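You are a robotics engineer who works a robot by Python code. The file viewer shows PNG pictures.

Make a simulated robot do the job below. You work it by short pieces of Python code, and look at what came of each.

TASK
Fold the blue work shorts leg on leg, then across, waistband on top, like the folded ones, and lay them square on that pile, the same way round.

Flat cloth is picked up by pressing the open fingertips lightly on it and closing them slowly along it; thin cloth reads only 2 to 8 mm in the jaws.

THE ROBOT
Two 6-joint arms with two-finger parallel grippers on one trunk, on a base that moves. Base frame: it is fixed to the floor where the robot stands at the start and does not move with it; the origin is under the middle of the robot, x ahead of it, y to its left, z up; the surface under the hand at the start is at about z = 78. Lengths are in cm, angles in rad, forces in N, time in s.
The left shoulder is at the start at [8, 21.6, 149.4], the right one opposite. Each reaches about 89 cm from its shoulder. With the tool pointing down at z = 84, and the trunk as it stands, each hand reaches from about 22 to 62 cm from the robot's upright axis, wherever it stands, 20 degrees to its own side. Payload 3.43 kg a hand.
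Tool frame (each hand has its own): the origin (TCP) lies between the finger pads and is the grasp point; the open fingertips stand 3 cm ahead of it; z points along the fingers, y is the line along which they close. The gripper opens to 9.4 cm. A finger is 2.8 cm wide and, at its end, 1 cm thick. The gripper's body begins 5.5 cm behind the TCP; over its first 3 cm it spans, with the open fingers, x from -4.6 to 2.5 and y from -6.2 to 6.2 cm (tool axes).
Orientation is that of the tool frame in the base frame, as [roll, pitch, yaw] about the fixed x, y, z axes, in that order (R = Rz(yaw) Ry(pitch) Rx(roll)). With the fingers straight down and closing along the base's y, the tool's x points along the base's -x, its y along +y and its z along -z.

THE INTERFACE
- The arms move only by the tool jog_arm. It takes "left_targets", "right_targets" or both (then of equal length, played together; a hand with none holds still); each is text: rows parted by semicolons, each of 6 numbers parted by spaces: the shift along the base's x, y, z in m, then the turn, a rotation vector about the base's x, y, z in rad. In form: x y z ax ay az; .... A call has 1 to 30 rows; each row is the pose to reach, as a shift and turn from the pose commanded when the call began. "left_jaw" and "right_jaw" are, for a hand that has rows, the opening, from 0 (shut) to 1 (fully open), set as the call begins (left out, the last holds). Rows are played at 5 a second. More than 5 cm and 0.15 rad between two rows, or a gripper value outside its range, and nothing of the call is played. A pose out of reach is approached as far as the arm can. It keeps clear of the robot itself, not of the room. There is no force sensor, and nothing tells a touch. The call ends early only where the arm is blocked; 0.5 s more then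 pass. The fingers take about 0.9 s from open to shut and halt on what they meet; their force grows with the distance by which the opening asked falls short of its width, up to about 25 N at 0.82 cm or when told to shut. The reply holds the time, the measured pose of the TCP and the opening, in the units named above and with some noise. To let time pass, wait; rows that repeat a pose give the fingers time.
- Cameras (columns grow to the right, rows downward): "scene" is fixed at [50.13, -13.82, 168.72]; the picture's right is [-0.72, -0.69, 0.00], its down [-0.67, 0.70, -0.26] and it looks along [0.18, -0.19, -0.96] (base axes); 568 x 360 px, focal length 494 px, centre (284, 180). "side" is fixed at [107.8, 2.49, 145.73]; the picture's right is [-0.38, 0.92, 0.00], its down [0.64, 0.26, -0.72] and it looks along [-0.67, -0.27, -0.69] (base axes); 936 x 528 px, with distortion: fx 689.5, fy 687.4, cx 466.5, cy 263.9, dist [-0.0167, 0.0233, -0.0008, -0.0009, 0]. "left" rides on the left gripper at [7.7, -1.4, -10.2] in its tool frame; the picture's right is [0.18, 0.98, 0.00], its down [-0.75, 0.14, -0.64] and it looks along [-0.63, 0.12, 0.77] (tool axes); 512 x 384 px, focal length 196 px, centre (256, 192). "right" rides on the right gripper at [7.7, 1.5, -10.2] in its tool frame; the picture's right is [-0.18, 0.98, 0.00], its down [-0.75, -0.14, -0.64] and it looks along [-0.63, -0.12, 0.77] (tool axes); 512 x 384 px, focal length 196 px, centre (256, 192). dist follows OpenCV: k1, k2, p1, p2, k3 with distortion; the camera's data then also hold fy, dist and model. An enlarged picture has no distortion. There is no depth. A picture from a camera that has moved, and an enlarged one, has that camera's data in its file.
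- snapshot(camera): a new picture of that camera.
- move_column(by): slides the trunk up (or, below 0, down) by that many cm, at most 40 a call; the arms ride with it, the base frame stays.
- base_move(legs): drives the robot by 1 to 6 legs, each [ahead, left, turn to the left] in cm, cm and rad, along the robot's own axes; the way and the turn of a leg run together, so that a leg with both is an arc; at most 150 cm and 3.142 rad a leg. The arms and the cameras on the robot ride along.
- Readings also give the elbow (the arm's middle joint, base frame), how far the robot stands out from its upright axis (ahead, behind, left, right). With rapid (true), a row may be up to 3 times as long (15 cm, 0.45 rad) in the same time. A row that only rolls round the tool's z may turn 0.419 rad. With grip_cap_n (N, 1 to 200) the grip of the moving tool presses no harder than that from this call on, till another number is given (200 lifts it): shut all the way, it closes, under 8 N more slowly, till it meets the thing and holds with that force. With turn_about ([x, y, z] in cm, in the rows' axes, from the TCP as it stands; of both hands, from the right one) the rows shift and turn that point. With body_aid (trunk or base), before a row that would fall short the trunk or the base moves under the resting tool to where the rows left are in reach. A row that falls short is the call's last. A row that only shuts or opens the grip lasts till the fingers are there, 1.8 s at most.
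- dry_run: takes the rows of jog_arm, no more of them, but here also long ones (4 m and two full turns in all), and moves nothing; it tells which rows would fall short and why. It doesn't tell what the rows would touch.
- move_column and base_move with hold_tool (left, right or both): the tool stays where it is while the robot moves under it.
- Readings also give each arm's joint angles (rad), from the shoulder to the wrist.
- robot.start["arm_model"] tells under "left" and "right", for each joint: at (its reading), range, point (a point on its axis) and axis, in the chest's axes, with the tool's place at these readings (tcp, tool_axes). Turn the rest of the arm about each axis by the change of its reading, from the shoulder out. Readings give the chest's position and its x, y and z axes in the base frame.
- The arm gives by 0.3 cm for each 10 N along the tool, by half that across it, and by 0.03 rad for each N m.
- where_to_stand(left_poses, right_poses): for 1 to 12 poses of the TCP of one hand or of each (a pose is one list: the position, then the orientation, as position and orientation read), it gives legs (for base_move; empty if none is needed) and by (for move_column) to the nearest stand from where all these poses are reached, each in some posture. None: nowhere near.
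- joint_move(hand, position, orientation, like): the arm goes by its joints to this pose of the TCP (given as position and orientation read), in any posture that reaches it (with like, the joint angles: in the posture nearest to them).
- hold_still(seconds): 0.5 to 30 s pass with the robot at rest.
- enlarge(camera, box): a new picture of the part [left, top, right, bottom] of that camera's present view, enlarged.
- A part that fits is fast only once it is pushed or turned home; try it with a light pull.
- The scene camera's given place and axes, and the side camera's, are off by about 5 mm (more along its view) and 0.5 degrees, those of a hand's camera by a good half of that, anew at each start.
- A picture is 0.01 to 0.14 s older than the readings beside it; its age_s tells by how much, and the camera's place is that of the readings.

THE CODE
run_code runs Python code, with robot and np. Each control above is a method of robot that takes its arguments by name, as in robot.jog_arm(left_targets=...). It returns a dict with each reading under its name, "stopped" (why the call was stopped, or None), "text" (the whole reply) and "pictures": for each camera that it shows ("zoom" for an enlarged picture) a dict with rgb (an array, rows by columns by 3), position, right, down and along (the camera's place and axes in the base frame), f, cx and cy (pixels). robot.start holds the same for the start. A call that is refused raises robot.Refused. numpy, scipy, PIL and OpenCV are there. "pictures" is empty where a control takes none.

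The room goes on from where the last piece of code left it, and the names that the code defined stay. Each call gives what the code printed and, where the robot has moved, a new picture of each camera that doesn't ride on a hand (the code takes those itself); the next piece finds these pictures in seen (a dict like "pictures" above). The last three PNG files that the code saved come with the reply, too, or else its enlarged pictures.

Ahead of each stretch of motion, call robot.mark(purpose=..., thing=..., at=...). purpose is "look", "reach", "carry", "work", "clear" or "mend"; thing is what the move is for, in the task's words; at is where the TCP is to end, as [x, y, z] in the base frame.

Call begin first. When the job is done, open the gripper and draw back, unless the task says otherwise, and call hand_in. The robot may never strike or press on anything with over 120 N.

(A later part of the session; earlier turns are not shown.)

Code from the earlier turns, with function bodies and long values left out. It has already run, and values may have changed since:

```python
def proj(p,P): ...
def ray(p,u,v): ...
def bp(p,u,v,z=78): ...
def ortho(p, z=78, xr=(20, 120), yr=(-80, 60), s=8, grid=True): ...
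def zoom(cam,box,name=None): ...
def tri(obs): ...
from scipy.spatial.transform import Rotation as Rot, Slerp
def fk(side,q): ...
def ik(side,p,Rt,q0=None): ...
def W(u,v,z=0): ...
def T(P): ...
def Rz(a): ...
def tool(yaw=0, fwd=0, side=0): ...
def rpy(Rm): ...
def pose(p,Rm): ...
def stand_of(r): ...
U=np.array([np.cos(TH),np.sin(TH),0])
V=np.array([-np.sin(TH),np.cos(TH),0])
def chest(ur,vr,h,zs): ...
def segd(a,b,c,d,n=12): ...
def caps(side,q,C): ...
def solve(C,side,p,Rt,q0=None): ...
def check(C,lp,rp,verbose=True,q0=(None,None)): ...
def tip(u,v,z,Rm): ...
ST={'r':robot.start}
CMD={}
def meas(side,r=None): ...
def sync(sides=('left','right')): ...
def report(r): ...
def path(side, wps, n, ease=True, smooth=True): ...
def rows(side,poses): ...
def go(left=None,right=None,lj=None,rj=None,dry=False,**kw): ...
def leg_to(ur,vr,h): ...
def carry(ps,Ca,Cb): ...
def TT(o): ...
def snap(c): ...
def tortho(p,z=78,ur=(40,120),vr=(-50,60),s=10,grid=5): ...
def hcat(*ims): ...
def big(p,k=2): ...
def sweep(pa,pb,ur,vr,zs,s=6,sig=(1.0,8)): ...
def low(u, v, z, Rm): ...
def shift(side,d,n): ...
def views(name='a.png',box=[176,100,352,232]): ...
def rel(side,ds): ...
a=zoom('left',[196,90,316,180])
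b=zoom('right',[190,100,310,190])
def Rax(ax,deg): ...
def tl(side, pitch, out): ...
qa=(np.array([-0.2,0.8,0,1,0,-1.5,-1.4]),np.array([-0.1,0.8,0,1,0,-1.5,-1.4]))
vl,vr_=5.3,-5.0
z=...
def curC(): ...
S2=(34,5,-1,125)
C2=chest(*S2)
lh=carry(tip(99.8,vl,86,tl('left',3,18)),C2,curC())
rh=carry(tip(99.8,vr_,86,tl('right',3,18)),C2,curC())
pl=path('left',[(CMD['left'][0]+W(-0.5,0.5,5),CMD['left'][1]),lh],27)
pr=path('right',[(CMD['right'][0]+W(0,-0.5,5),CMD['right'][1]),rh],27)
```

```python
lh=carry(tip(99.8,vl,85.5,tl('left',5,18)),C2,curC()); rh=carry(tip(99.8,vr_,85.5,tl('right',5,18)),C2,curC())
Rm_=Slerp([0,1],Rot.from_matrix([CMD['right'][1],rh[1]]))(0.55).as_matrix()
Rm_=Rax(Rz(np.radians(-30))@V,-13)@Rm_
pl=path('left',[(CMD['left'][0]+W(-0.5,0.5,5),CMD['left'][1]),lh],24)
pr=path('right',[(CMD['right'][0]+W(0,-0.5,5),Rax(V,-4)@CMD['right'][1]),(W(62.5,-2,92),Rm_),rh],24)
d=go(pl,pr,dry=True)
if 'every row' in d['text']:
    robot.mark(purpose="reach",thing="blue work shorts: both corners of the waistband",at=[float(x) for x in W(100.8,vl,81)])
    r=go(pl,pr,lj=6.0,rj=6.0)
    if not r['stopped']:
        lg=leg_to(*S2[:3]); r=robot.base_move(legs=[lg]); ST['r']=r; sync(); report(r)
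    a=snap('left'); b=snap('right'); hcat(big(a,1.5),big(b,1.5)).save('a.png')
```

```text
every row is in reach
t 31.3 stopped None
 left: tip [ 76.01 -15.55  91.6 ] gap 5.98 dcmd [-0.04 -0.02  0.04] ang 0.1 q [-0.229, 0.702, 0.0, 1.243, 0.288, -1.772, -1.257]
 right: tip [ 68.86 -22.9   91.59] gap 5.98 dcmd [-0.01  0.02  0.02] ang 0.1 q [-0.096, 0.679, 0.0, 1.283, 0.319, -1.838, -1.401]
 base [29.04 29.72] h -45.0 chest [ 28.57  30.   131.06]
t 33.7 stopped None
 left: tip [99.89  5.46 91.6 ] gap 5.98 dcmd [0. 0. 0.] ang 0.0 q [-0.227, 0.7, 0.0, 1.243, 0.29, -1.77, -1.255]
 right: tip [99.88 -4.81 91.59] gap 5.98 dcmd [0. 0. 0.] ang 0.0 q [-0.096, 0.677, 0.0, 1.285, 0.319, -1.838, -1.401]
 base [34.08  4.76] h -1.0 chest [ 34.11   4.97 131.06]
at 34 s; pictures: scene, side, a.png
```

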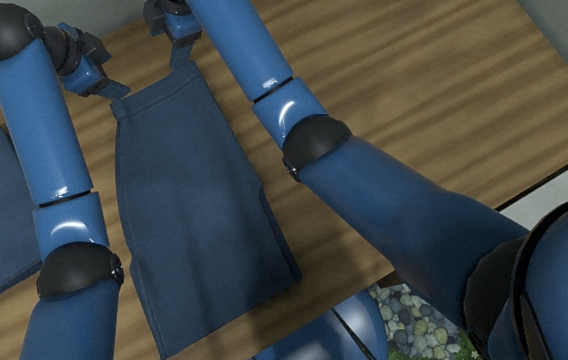

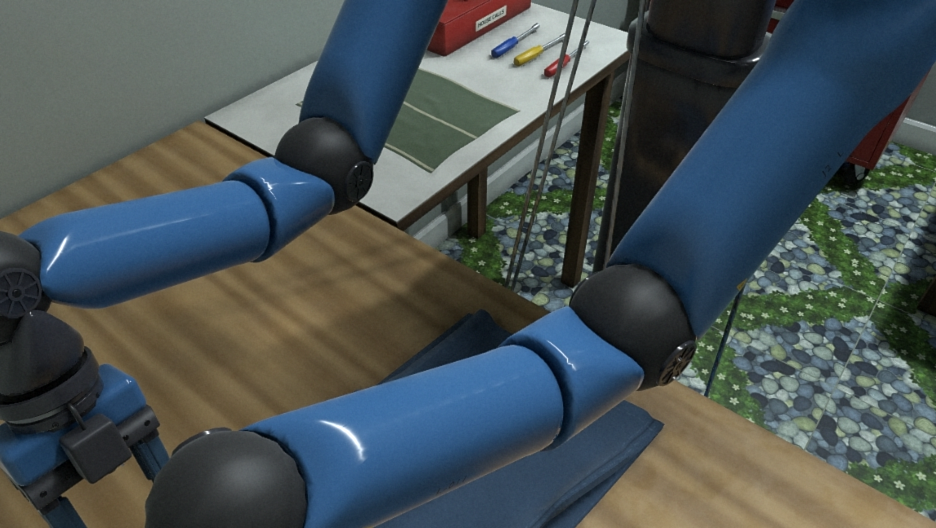

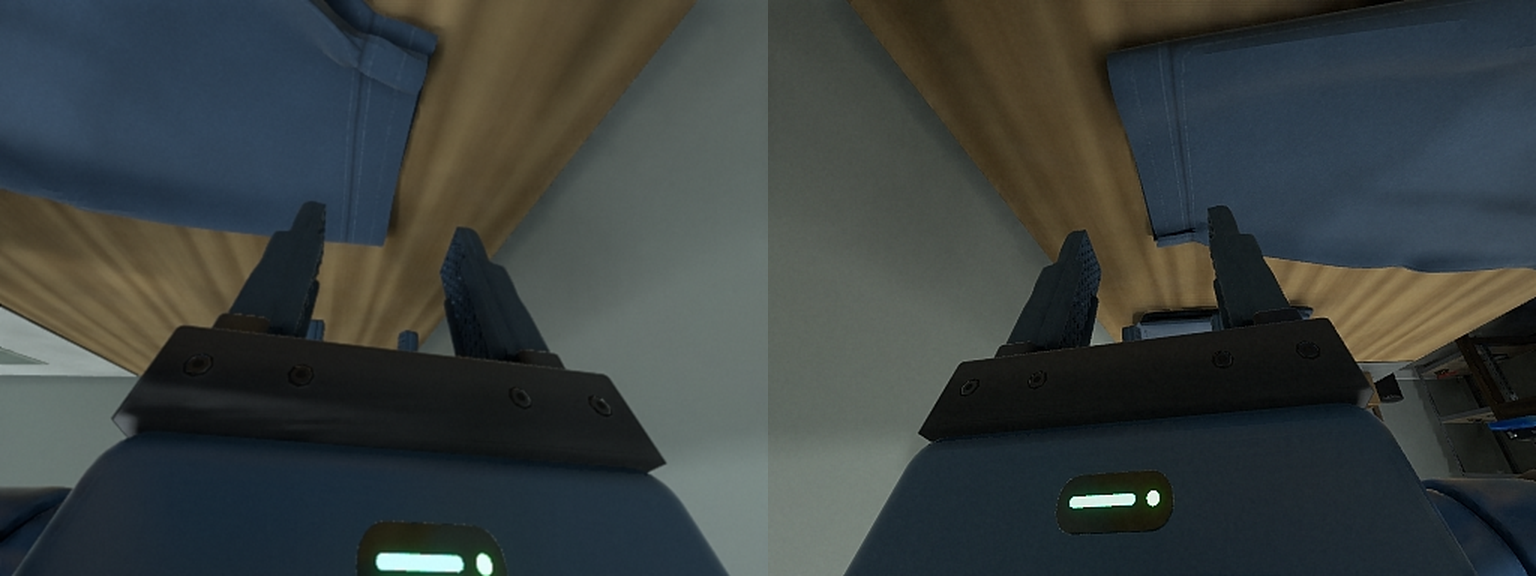

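```python
h1L,h1R=a,b
h1Lz=zoom('left',[170,0,350,135]); h1Rz=zoom('right',[170,0,350,135])
r=robot.move_column(by=-6.0); ST['r']=r; sync(); report(r)
a=snap('left'); b=snap('right'); h2L,h2R=a,b
az=zoom('left',[140,0,400,195]); bz=zoom('right',[120,0,380,195])
hcat(big(az,1.5),big(bz,1.5)).save('a.png')
hcat(tortho(az,79,(88,110),(-13,15),26,2),tortho(bz,79,(88,110),(-13,15),26,2)).save('b.png')
hcat(big(h1Lz,1.5),big(h1Rz,1.5)).save('c.png')
```

```text
t 35.0 stopped None
 left: tip [99.9   5.43 85.63] gap 5.98 dcmd [0. 0. 0.] ang 0.0 q [-0.227, 0.7, 0.0, 1.244, 0.29, -1.77, -1.255]
 right: tip [99.86 -4.82 85.63] gap 5.98 dcmd [0. 0. 0.] ang 0.0 q [-0.098, 0.677, 0.0, 1.285, 0.319, -1.838, -1.401]
 base [34.09  4.75] h -1.1 chest [ 34.12   4.93 125.11]
at 35 s; pictures: scene, side, a.png, b.png, c.png
```

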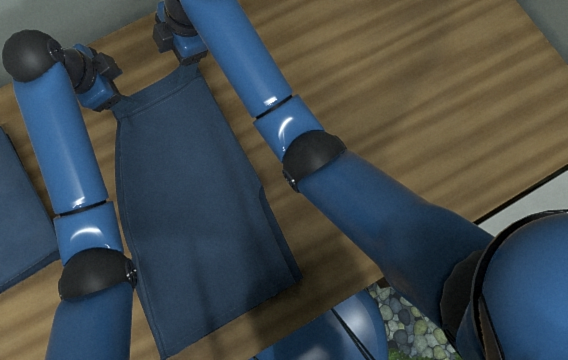

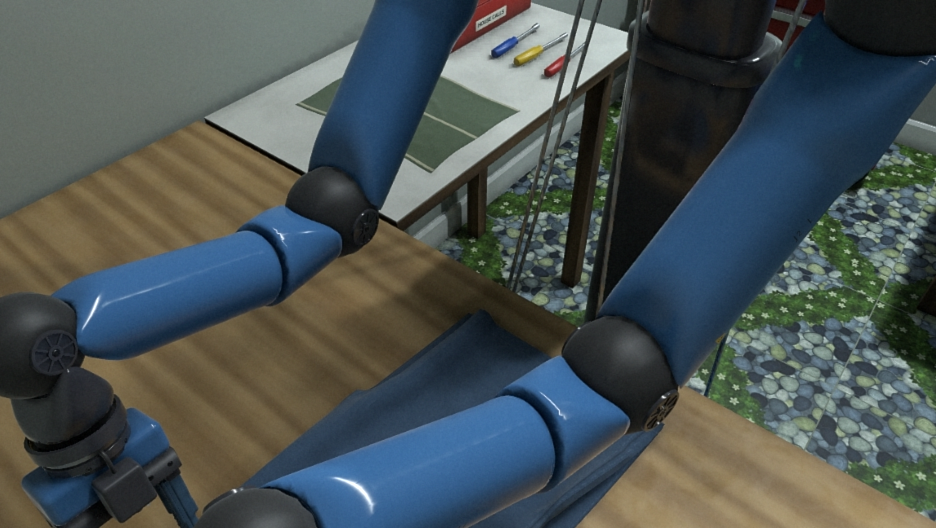

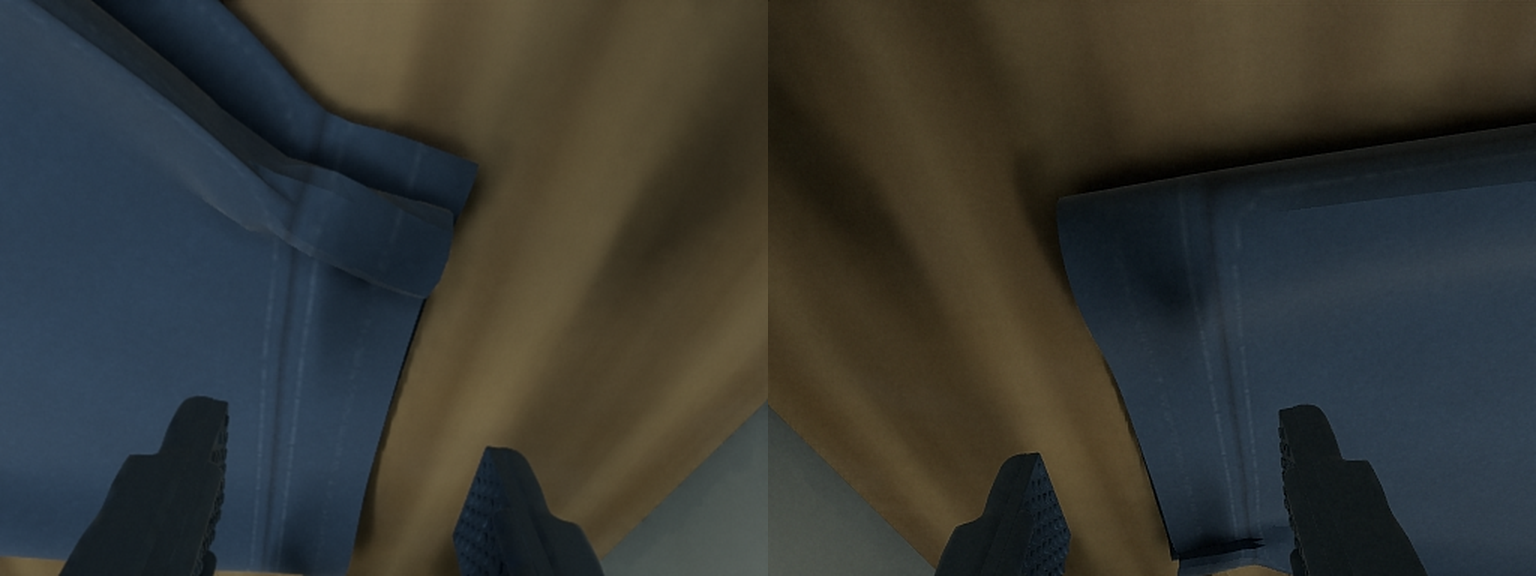

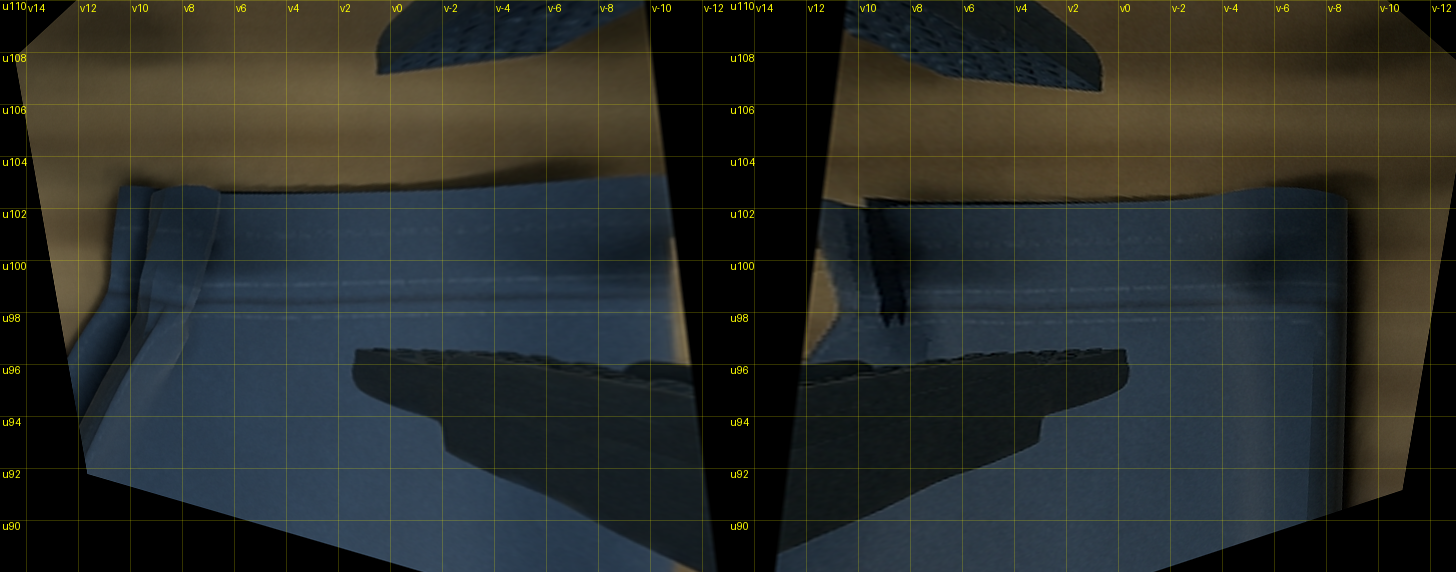

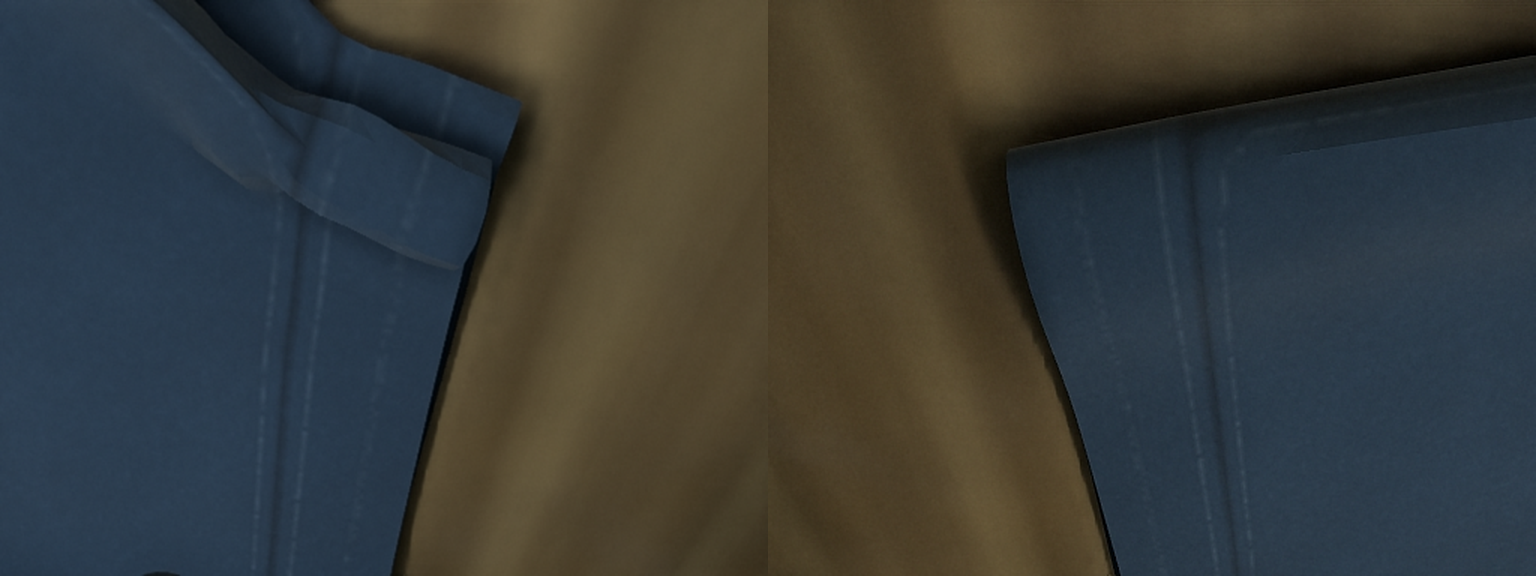

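```python
vl,vr_=4.6,-5.3
pl=path('left',[tip(101.0,vl,81.5,tl('left',-2.5,18)),tip(101.0,vl,78.45,tl('left',-5,18))],9)
pr=path('right',[tip(101.0,vr_,81.5,tl('right',-2.5,18)),tip(101.0,vr_,78.45,tl('right',-5,18))],9)
d=go(pl,pr,dry=True)
if 'every row' in d['text']:
    r=go(pl,pr,lj=5.2,rj=5.2); views('a.png')
```

```text
every row is in reach
t 37.3 stopped None
 left: tip [101.     4.57  78.77] gap 5.17 dcmd [-0.02 -0.03  0.32] ang 0.2 q [-0.22, 0.894, 0.0, 0.658, 0.325, -1.559, -1.325]
 right: tip [101.04  -5.36  78.7 ] gap 5.19 dcmd [ 0.   -0.08  0.25] ang 0.3 q [-0.082, 0.841, 0.0, 0.756, 0.323, -1.656, -1.471]
 base [34.09  4.75] h -1.1 chest [ 34.     4.92 125.12]
at 37 s; pictures: scene, side, a.png
```

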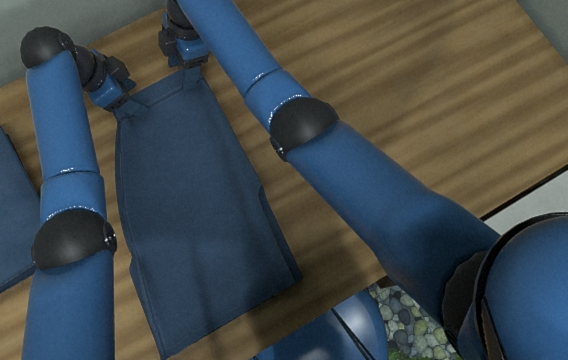

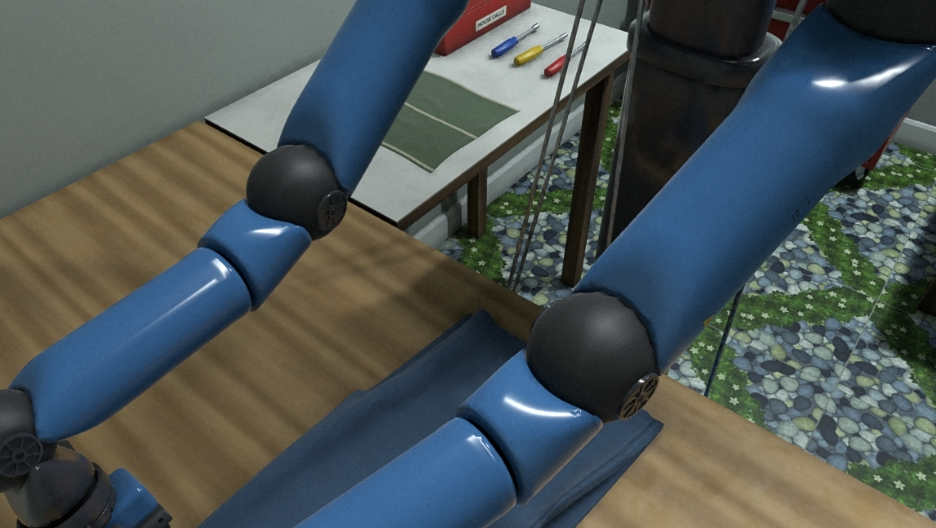

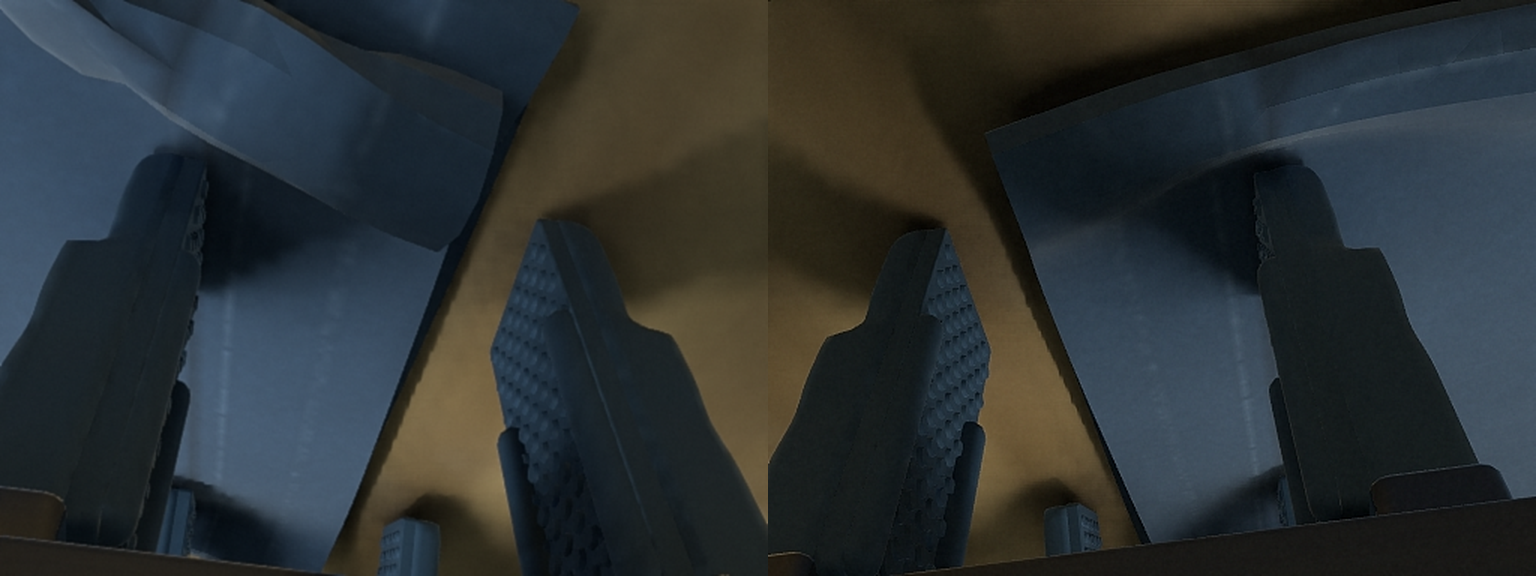

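```python
for g,pt in [(4.0,-6),(2.8,-7.5)]:
    uc=98.4+g/2; zc_=77.75+0.43+(g/2+0.3)*np.sin(np.radians(-pt))
    r=go(path('left',[tip(uc,vl,zc_,tl('left',pt,18))],2,ease=False),path('right',[tip(uc,vr_,zc_,tl('right',pt,18))],2,ease=False),lj=g,rj=g)
views('a.png')
```

```text
t 38.3 stopped None
 left: tip [100.49   4.55  78.78] gap 3.98 dcmd [ 0.06 -0.06  0.36] ang 0.2 q [-0.22, 0.885, 0.0, 0.674, 0.33, -1.581, -1.318]
 right: tip [100.47  -5.37  78.71] gap 3.98 dcmd [ 0.04 -0.08  0.29] ang 0.2 q [-0.084, 0.834, 0.0, 0.771, 0.318, -1.681, -1.461]
 base [34.09  4.76] h -1.1 chest [ 34.     4.94 125.1 ]
t 39.3 stopped None
 left: tip [99.84  4.54 78.78] gap 2.84 dcmd [ 0.02 -0.08  0.38] ang 0.3 q [-0.223, 0.89, 0.0, 0.663, 0.333, -1.604, -1.306]
 right: tip [99.82 -5.34 78.73] gap 2.75 dcmd [ 0.01 -0.05  0.33] ang 0.1 q [-0.082, 0.834, 0.0, 0.77, 0.325, -1.705, -1.454]
 base [34.08  4.76] h -1.1 chest [ 33.99   4.95 125.11]
at 39 s; pictures: scene, side, a.png
```

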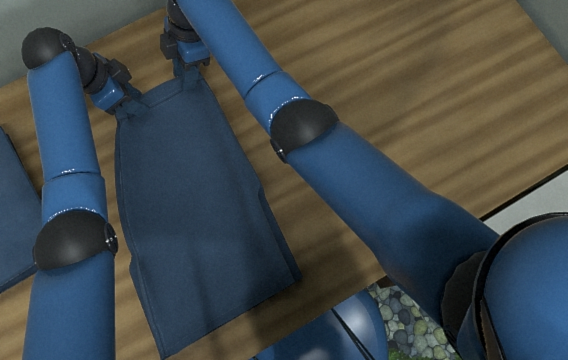

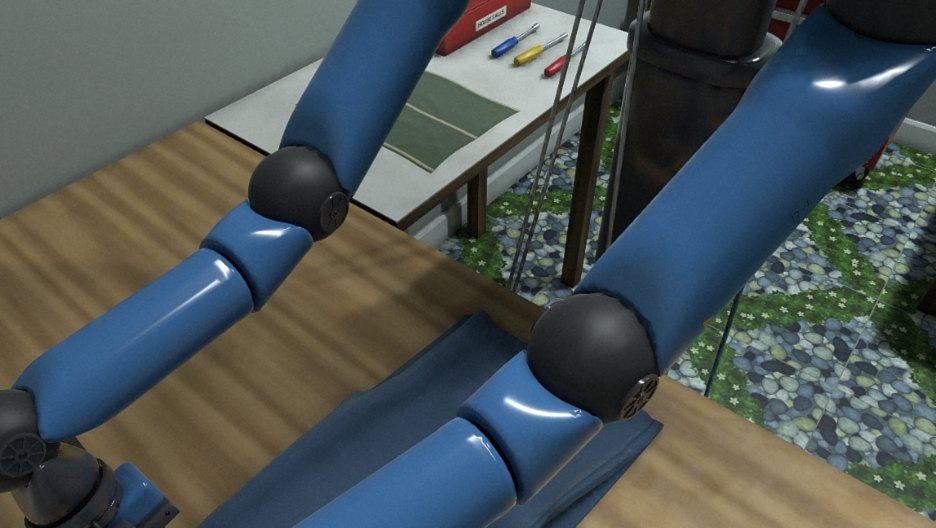

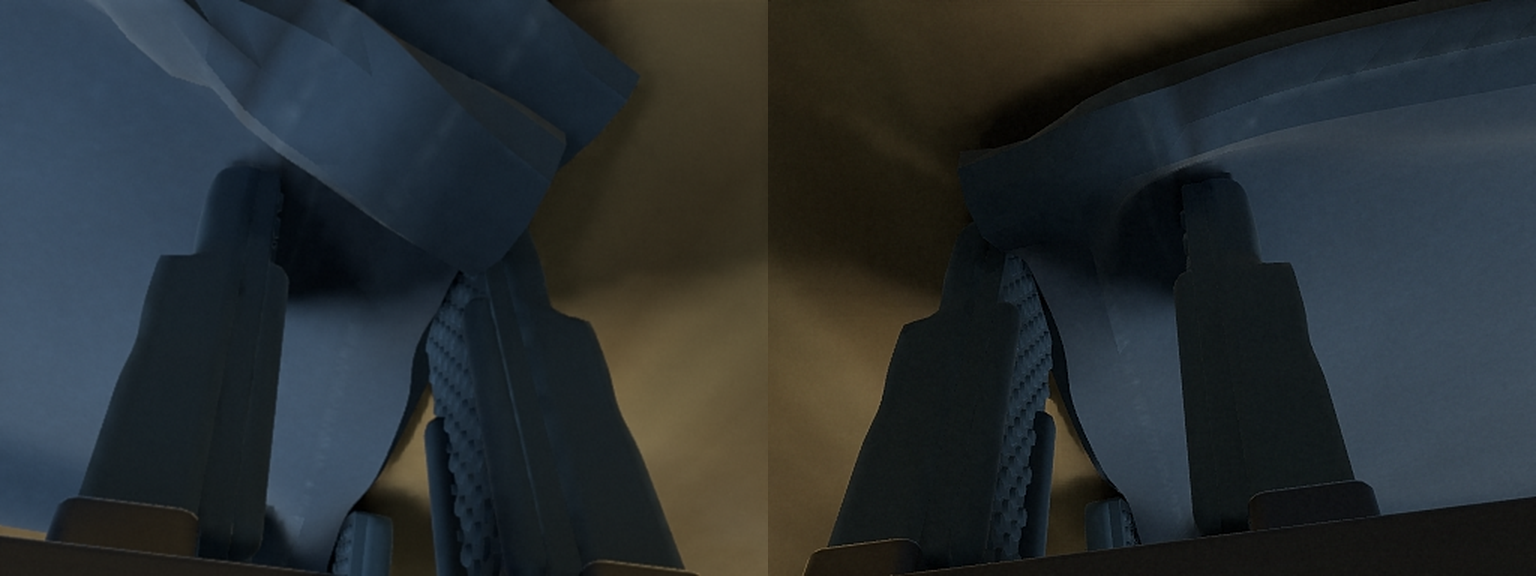

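```python
g,pt=1.8,-7.5
uc=98.4+g/2; zc_=78.45
r=go(path('left',[tip(uc,vl,zc_,tl('left',pt,18))],2,ease=False),path('right',[tip(uc,vr_,zc_,tl('right',pt,18))],2,ease=False),lj=g,rj=g)
views('a.png')
r=go(shift('left',W(-0.3,0,0.1),4),shift('right',W(-0.3,0,0.1),4),lj=0,rj=0,grip_cap_n=14)
views('b.png')
```

```text
t 40.6 stopped None
 left: tip [99.27  4.5  78.95] gap 1.43 dcmd [-0.04 -0.09  0.49] ang 0.3 q [-0.223, 0.86, 0.0, 0.721, 0.34, -1.634, -1.3]
 right: tip [99.33 -5.33 78.81] gap 1.83 dcmd [ 0.01 -0.03  0.36] ang 0.2 q [-0.084, 0.806, 0.0, 0.822, 0.328, -1.726, -1.445]
 base [34.08  4.76] h -1.1 chest [ 33.93   4.94 125.11]
t 43.3 stopped None
 left: tip [99.05  4.48 79.  ] gap 1.36 dcmd [ 0.01 -0.13  0.45] ang 0.4 q [-0.225, 0.843, 0.0, 0.759, 0.335, -1.648, -1.297]
 right: tip [99.12 -5.26 79.01] gap 0.44 dcmd [0.11 0.   0.46] ang 0.3 q [-0.084, 0.794, 0.0, 0.852, 0.33, -1.742, -1.438]
 base [34.09  4.75] h -1.1 chest [ 33.95   4.95 125.11]
at 43 s; pictures: scene, side, a.png, b.png
```

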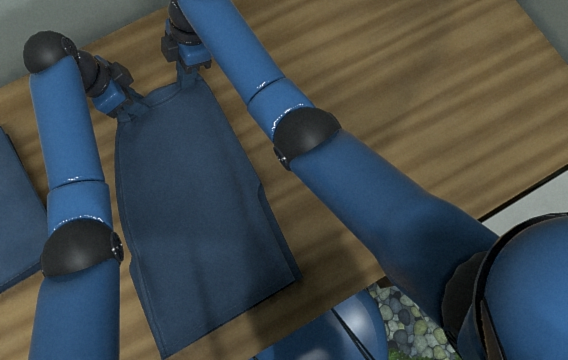

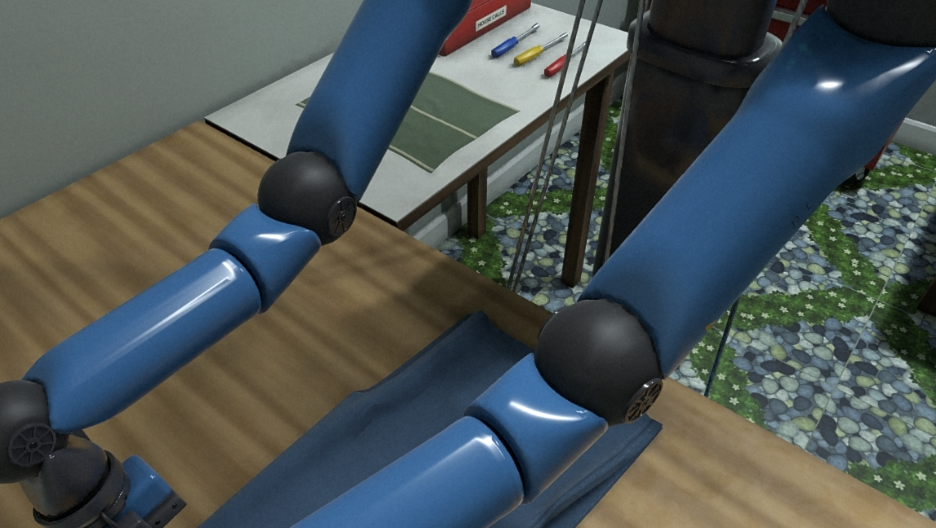

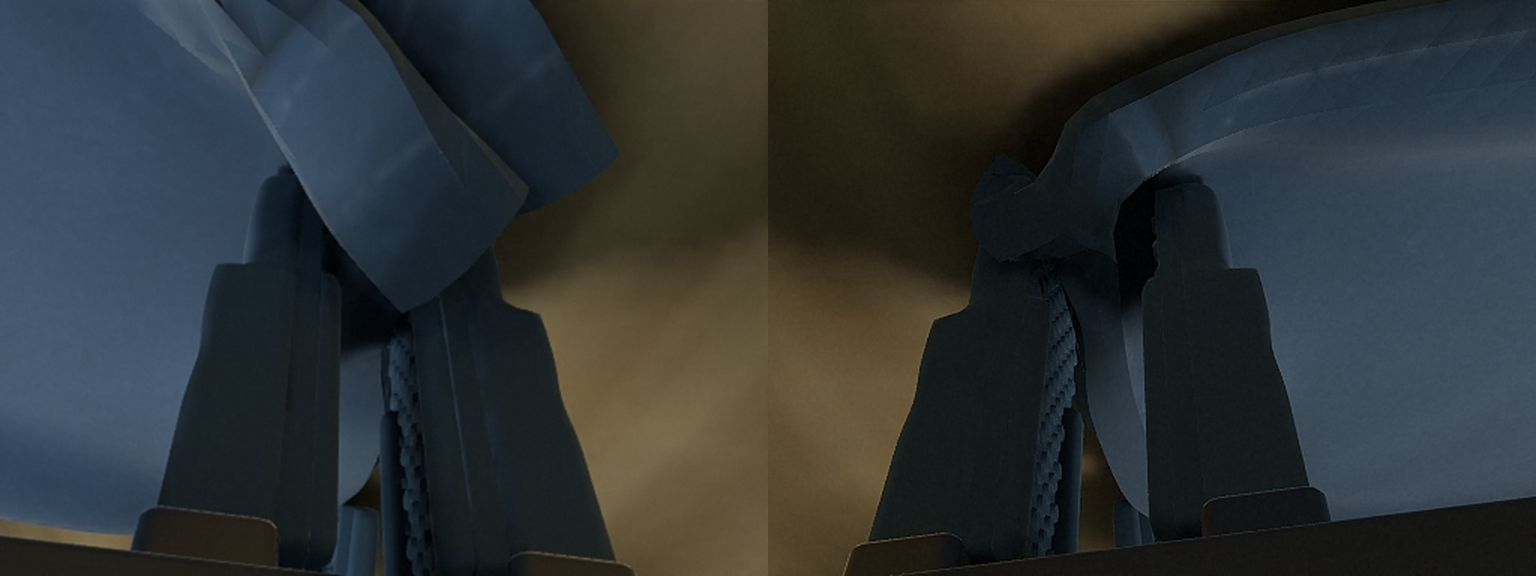

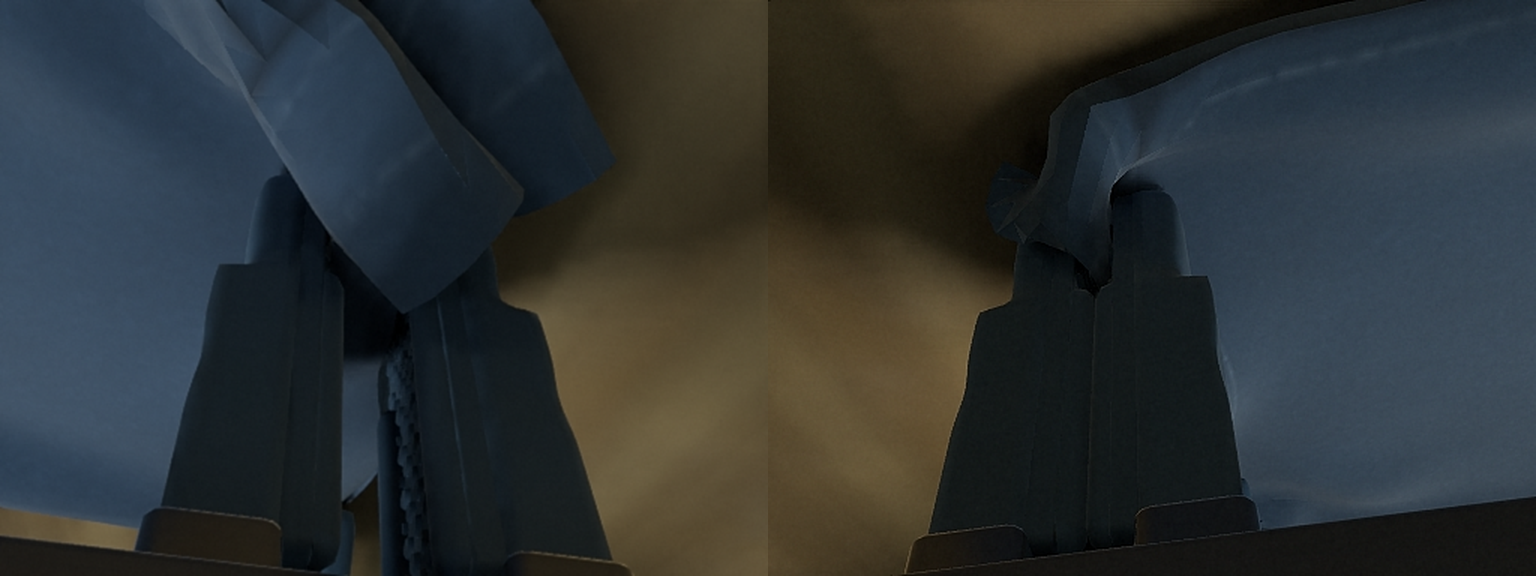

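```python
robot.mark(purpose="work",thing="blue work shorts: fold across, waistband on top",at=[float(x) for x in W(51,vl,83)])
pl=path('left',[tip(98.6,vl,80.5,tl('left',-4,18)),tip(96.5,vl,84,tl('left',4,18))],6)
pr=path('right',[tip(98.6,vr_,80.5,tl('right',-4,18)),tip(96.5,vr_,84,tl('right',4,18))],6)
d=go(pl,pr,dry=True)
if 'every row' in d['text']:
    r=go(pl,pr); views('a.png',[126,30,386,225])
    z=zoom('scene',[80,20,260,140]); big(z,2).save('b.png')
```

```text
every row is in reach
t 45.0 stopped None
 left: tip [96.49  4.5  83.97] gap 1.3 dcmd [-0.03 -0.08 -0.04] ang 0.3 q [-0.255, 0.607, 0.0, 1.358, 0.295, -1.801, -1.216]
 right: tip [96.49 -5.36 83.94] gap 0.42 dcmd [-0.04 -0.06 -0.07] ang 0.4 q [-0.093, 0.571, 0.0, 1.421, 0.325, -1.878, -1.384]
 base [34.08  4.76] h -1.1 chest [ 34.12   4.93 125.11]
at 45 s; pictures: scene, side, a.png, b.png
```

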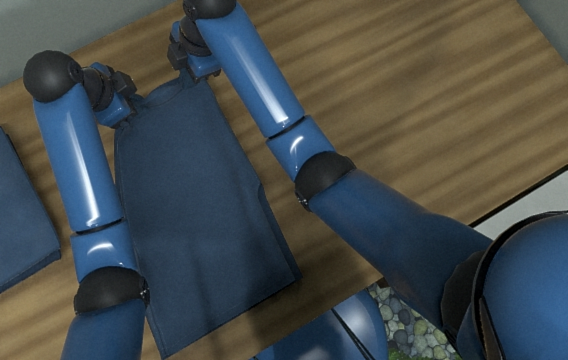

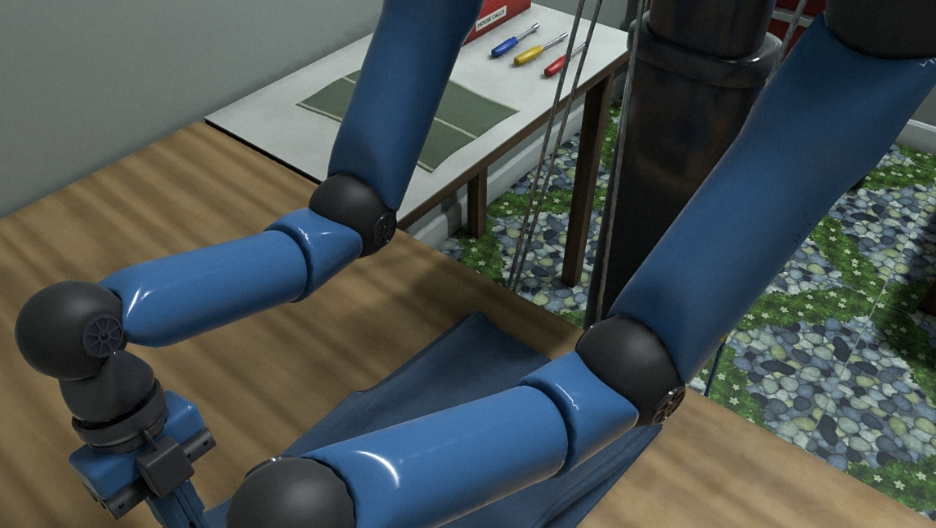

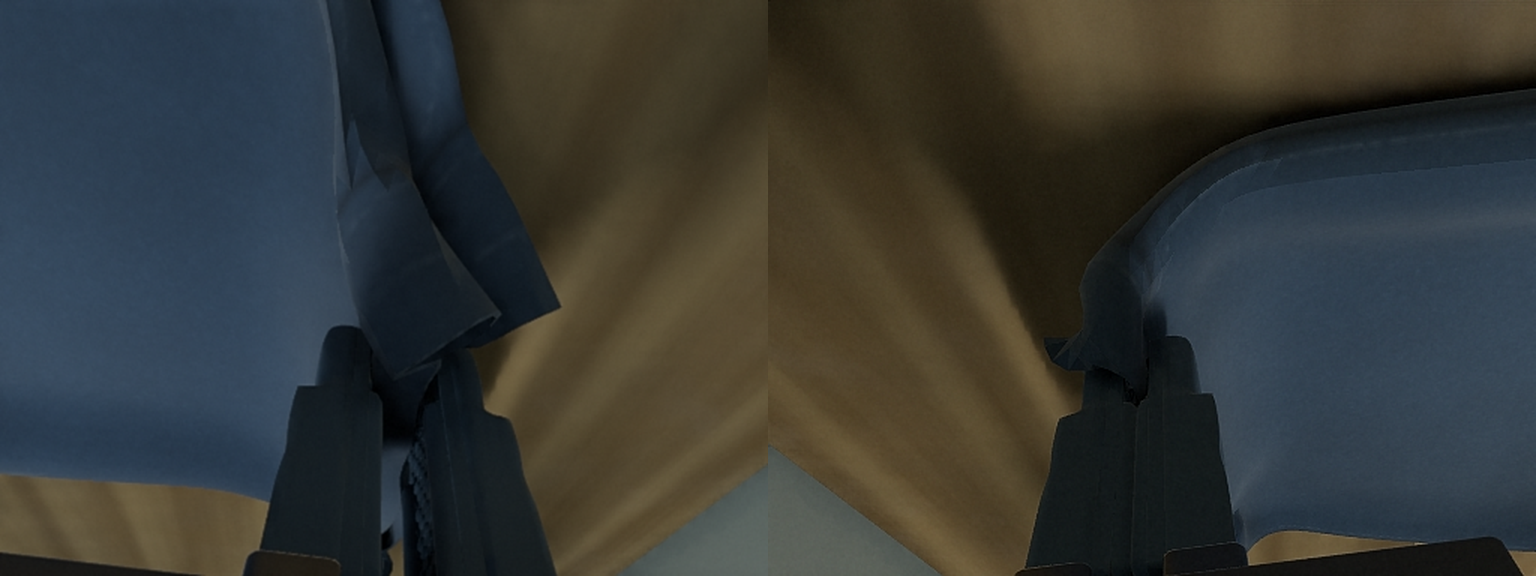

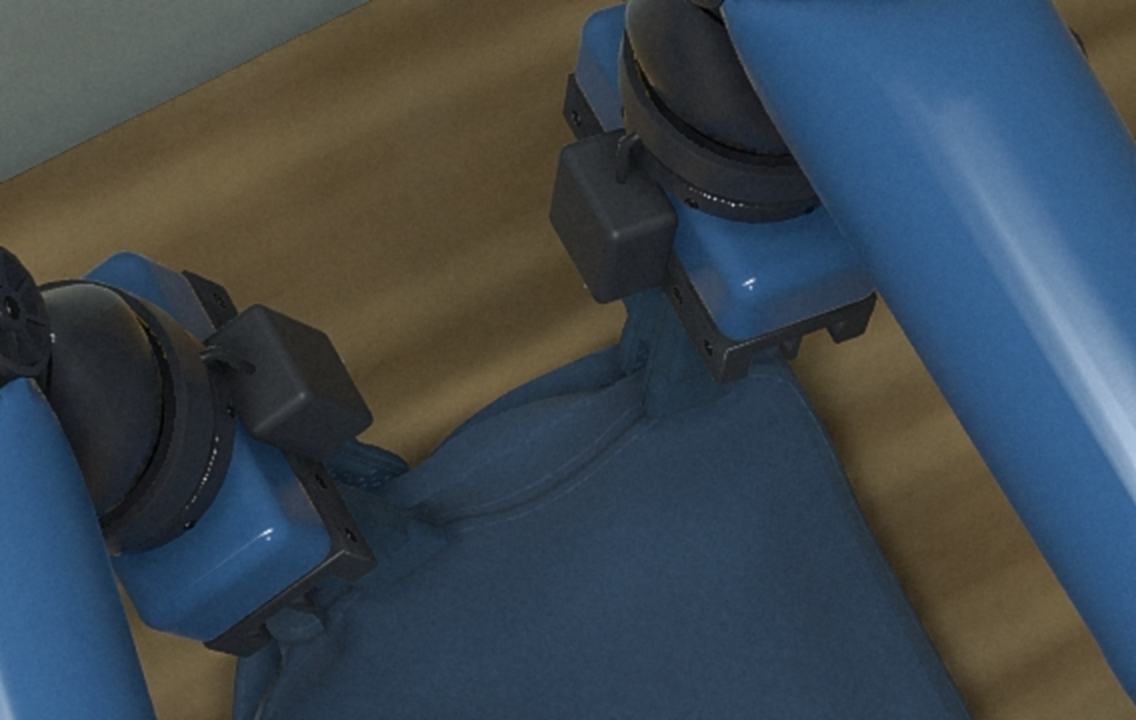

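```python
pl=path('left',[tip(92.5,vl,89.5,tl('left',17,18)),tip(87,vl,94,tl('left',28,18))],8)
pr=path('right',[tip(92.5,vr_,89.5,tl('right',17,18)),tip(87,vr_,94,tl('right',28,18))],8)
d=go(pl,pr,dry=True)
if 'every row' in d['text']:
    r=go(pl,pr,lj=0,rj=0,grip_cap_n=22); views('a.png',[96,0,416,240])
    if not r['stopped'] and min(r['left_finger_gap'],r['right_finger_gap'])>0.25:
        Rc=np.array(ST['r']['chest axes']).T; hh=np.arctan2(Rc[1,0],Rc[0,0]); d=Rz(-hh)@(-U*24.0)
        r=robot.base_move(legs=[[float(d[0]),float(d[1]),0.0]]); ST['r']=r; sync(); report(r)
        a=snap('left'); b=snap('right'); hcat(big(a,1.5),big(b,1.5)).save('b.png')
```

```text
every row is in reach
t 47.1 stopped None
 left: tip [86.93  4.6  94.01] gap 1.23 dcmd [-0.06  0.02  0.01] ang 0.1 q [-0.389, 0.295, 0.0, 2.162, 0.115, -1.892, -1.178]
 right: tip [86.93 -5.28 93.99] gap 0.37 dcmd [-0.06  0.04  0.  ] ang 0.2 q [-0.138, 0.251, 0.0, 2.232, 0.271, -1.953, -1.354]
 base [34.09  4.75] h -1.1 chest [ 34.11   4.93 125.11]
t 49.2 stopped None
 left: tip [63.26  4.56 93.81] gap 1.23 dcmd [0. 0. 0.] ang 0.0 q [-0.387, 0.295, 0.0, 2.161, 0.115, -1.89, -1.178]
 right: tip [63.25 -5.35 93.77] gap 0.37 dcmd [0. 0. 0.] ang 0.0 q [-0.134, 0.248, 0.0, 2.231, 0.278, -1.946, -1.356]
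 base [9.72 4.99] h -1.1 chest [ 10.49   4.9  125.1 ]
at 50 s; pictures: scene, side, a.png, b.png
```

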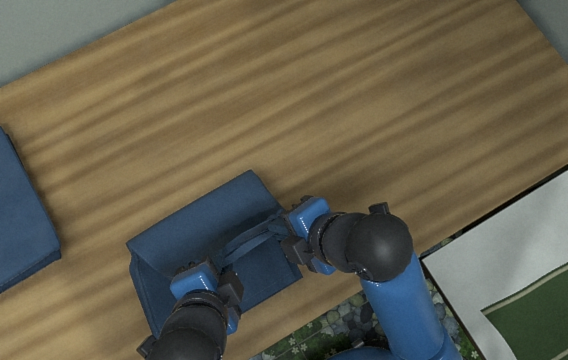

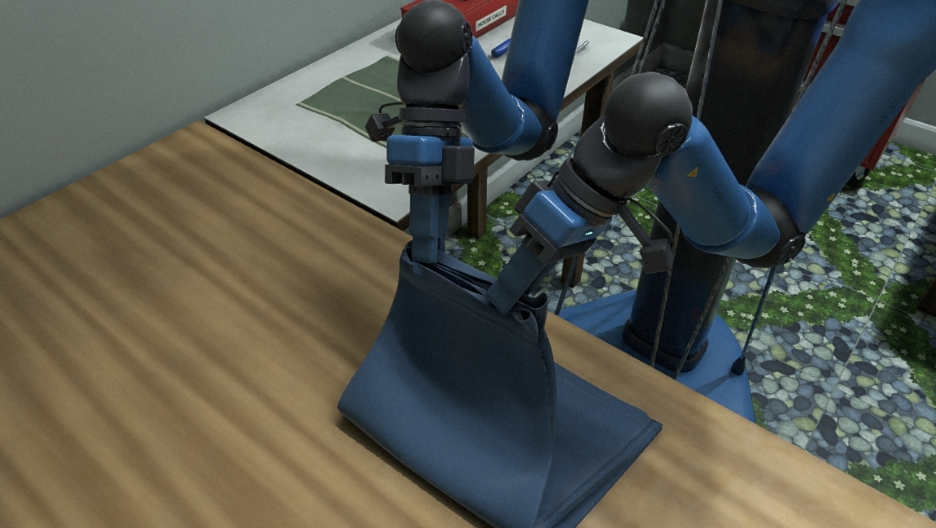

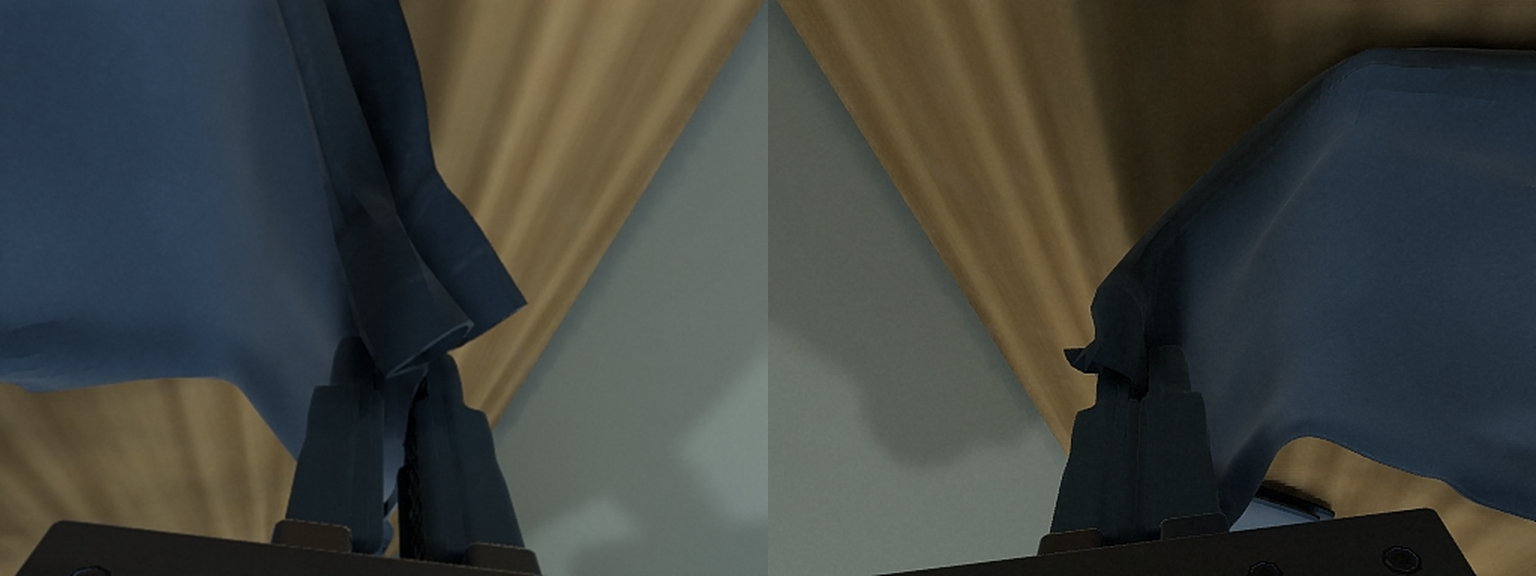

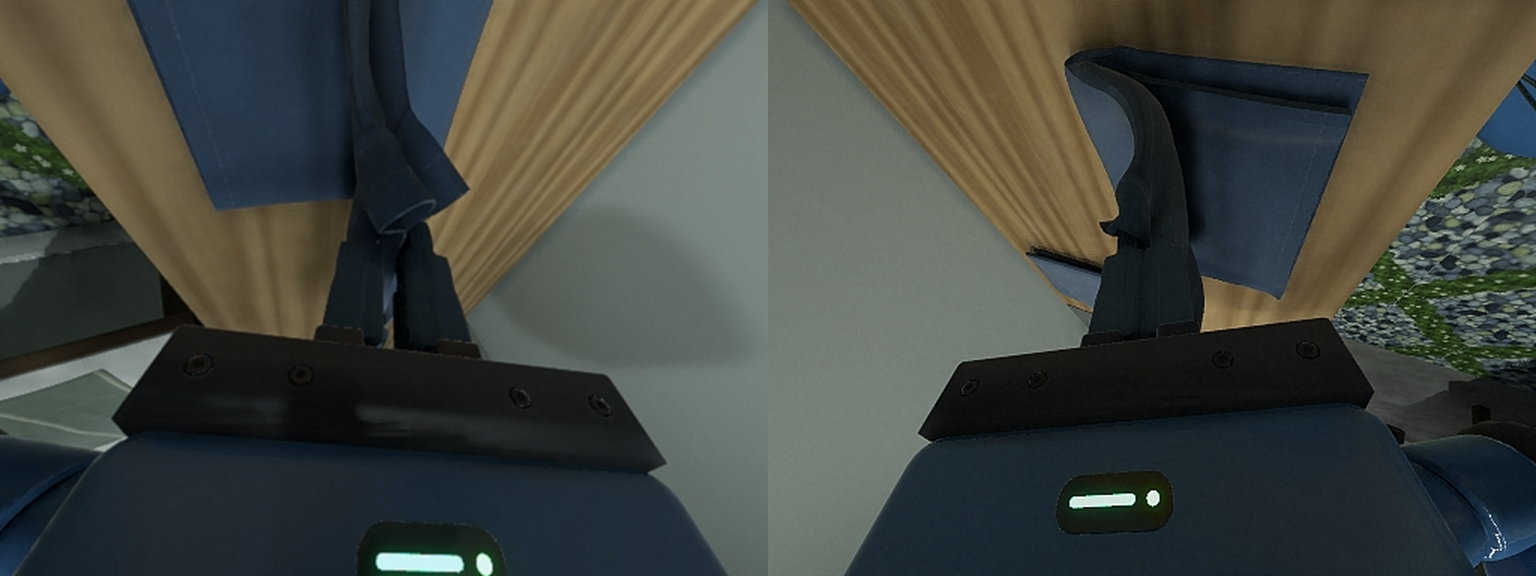

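```python
pl=path('left',[tip(57,vl,87.5,tl('left',31,18)),tip(52.3,vl,81.2,tl('left',35,18))],11)
pr=path('right',[tip(57,vr_,87.5,tl('right',31,18)),tip(52.3,vr_,81.2,tl('right',35,18))],11)
d=go(pl,pr,dry=True)
if 'every row' in d['text']:
    r=go(pl,pr)
    a=snap('left'); b=snap('right'); hcat(big(a,1.5),big(b,1.5)).save('a.png')
    sc=zoom('scene',[90,150,400,360]); sd=zoom('side',[330,250,760,528])
    hcat(tortho(sc,79.3,(42,84),(-14,28),16,2),tortho(sd,79.3,(42,84),(-14,28),16,2)).save('b.png'); big(sd,1.4).save('c.png')
```

```text
every row is in reach
t 53.0 stopped None
 left: tip [52.01  4.59 81.36] gap 1.23 dcmd [-0.29  0.07  0.16] ang 0.2 q [-0.597, -0.234, 0.0, 2.262, -0.066, -1.353, -1.065]
 right: tip [52.02 -5.27 81.37] gap 0.4 dcmd [-0.26  0.1   0.17] ang 0.3 q [-0.209, -0.339, 0.0, 2.342, 0.204, -1.356, -1.457]
 base [9.67 4.99] h -1.1 chest [ 10.11   4.93 125.11]
at 53 s; pictures: scene, side, a.png, b.png, c.png
```

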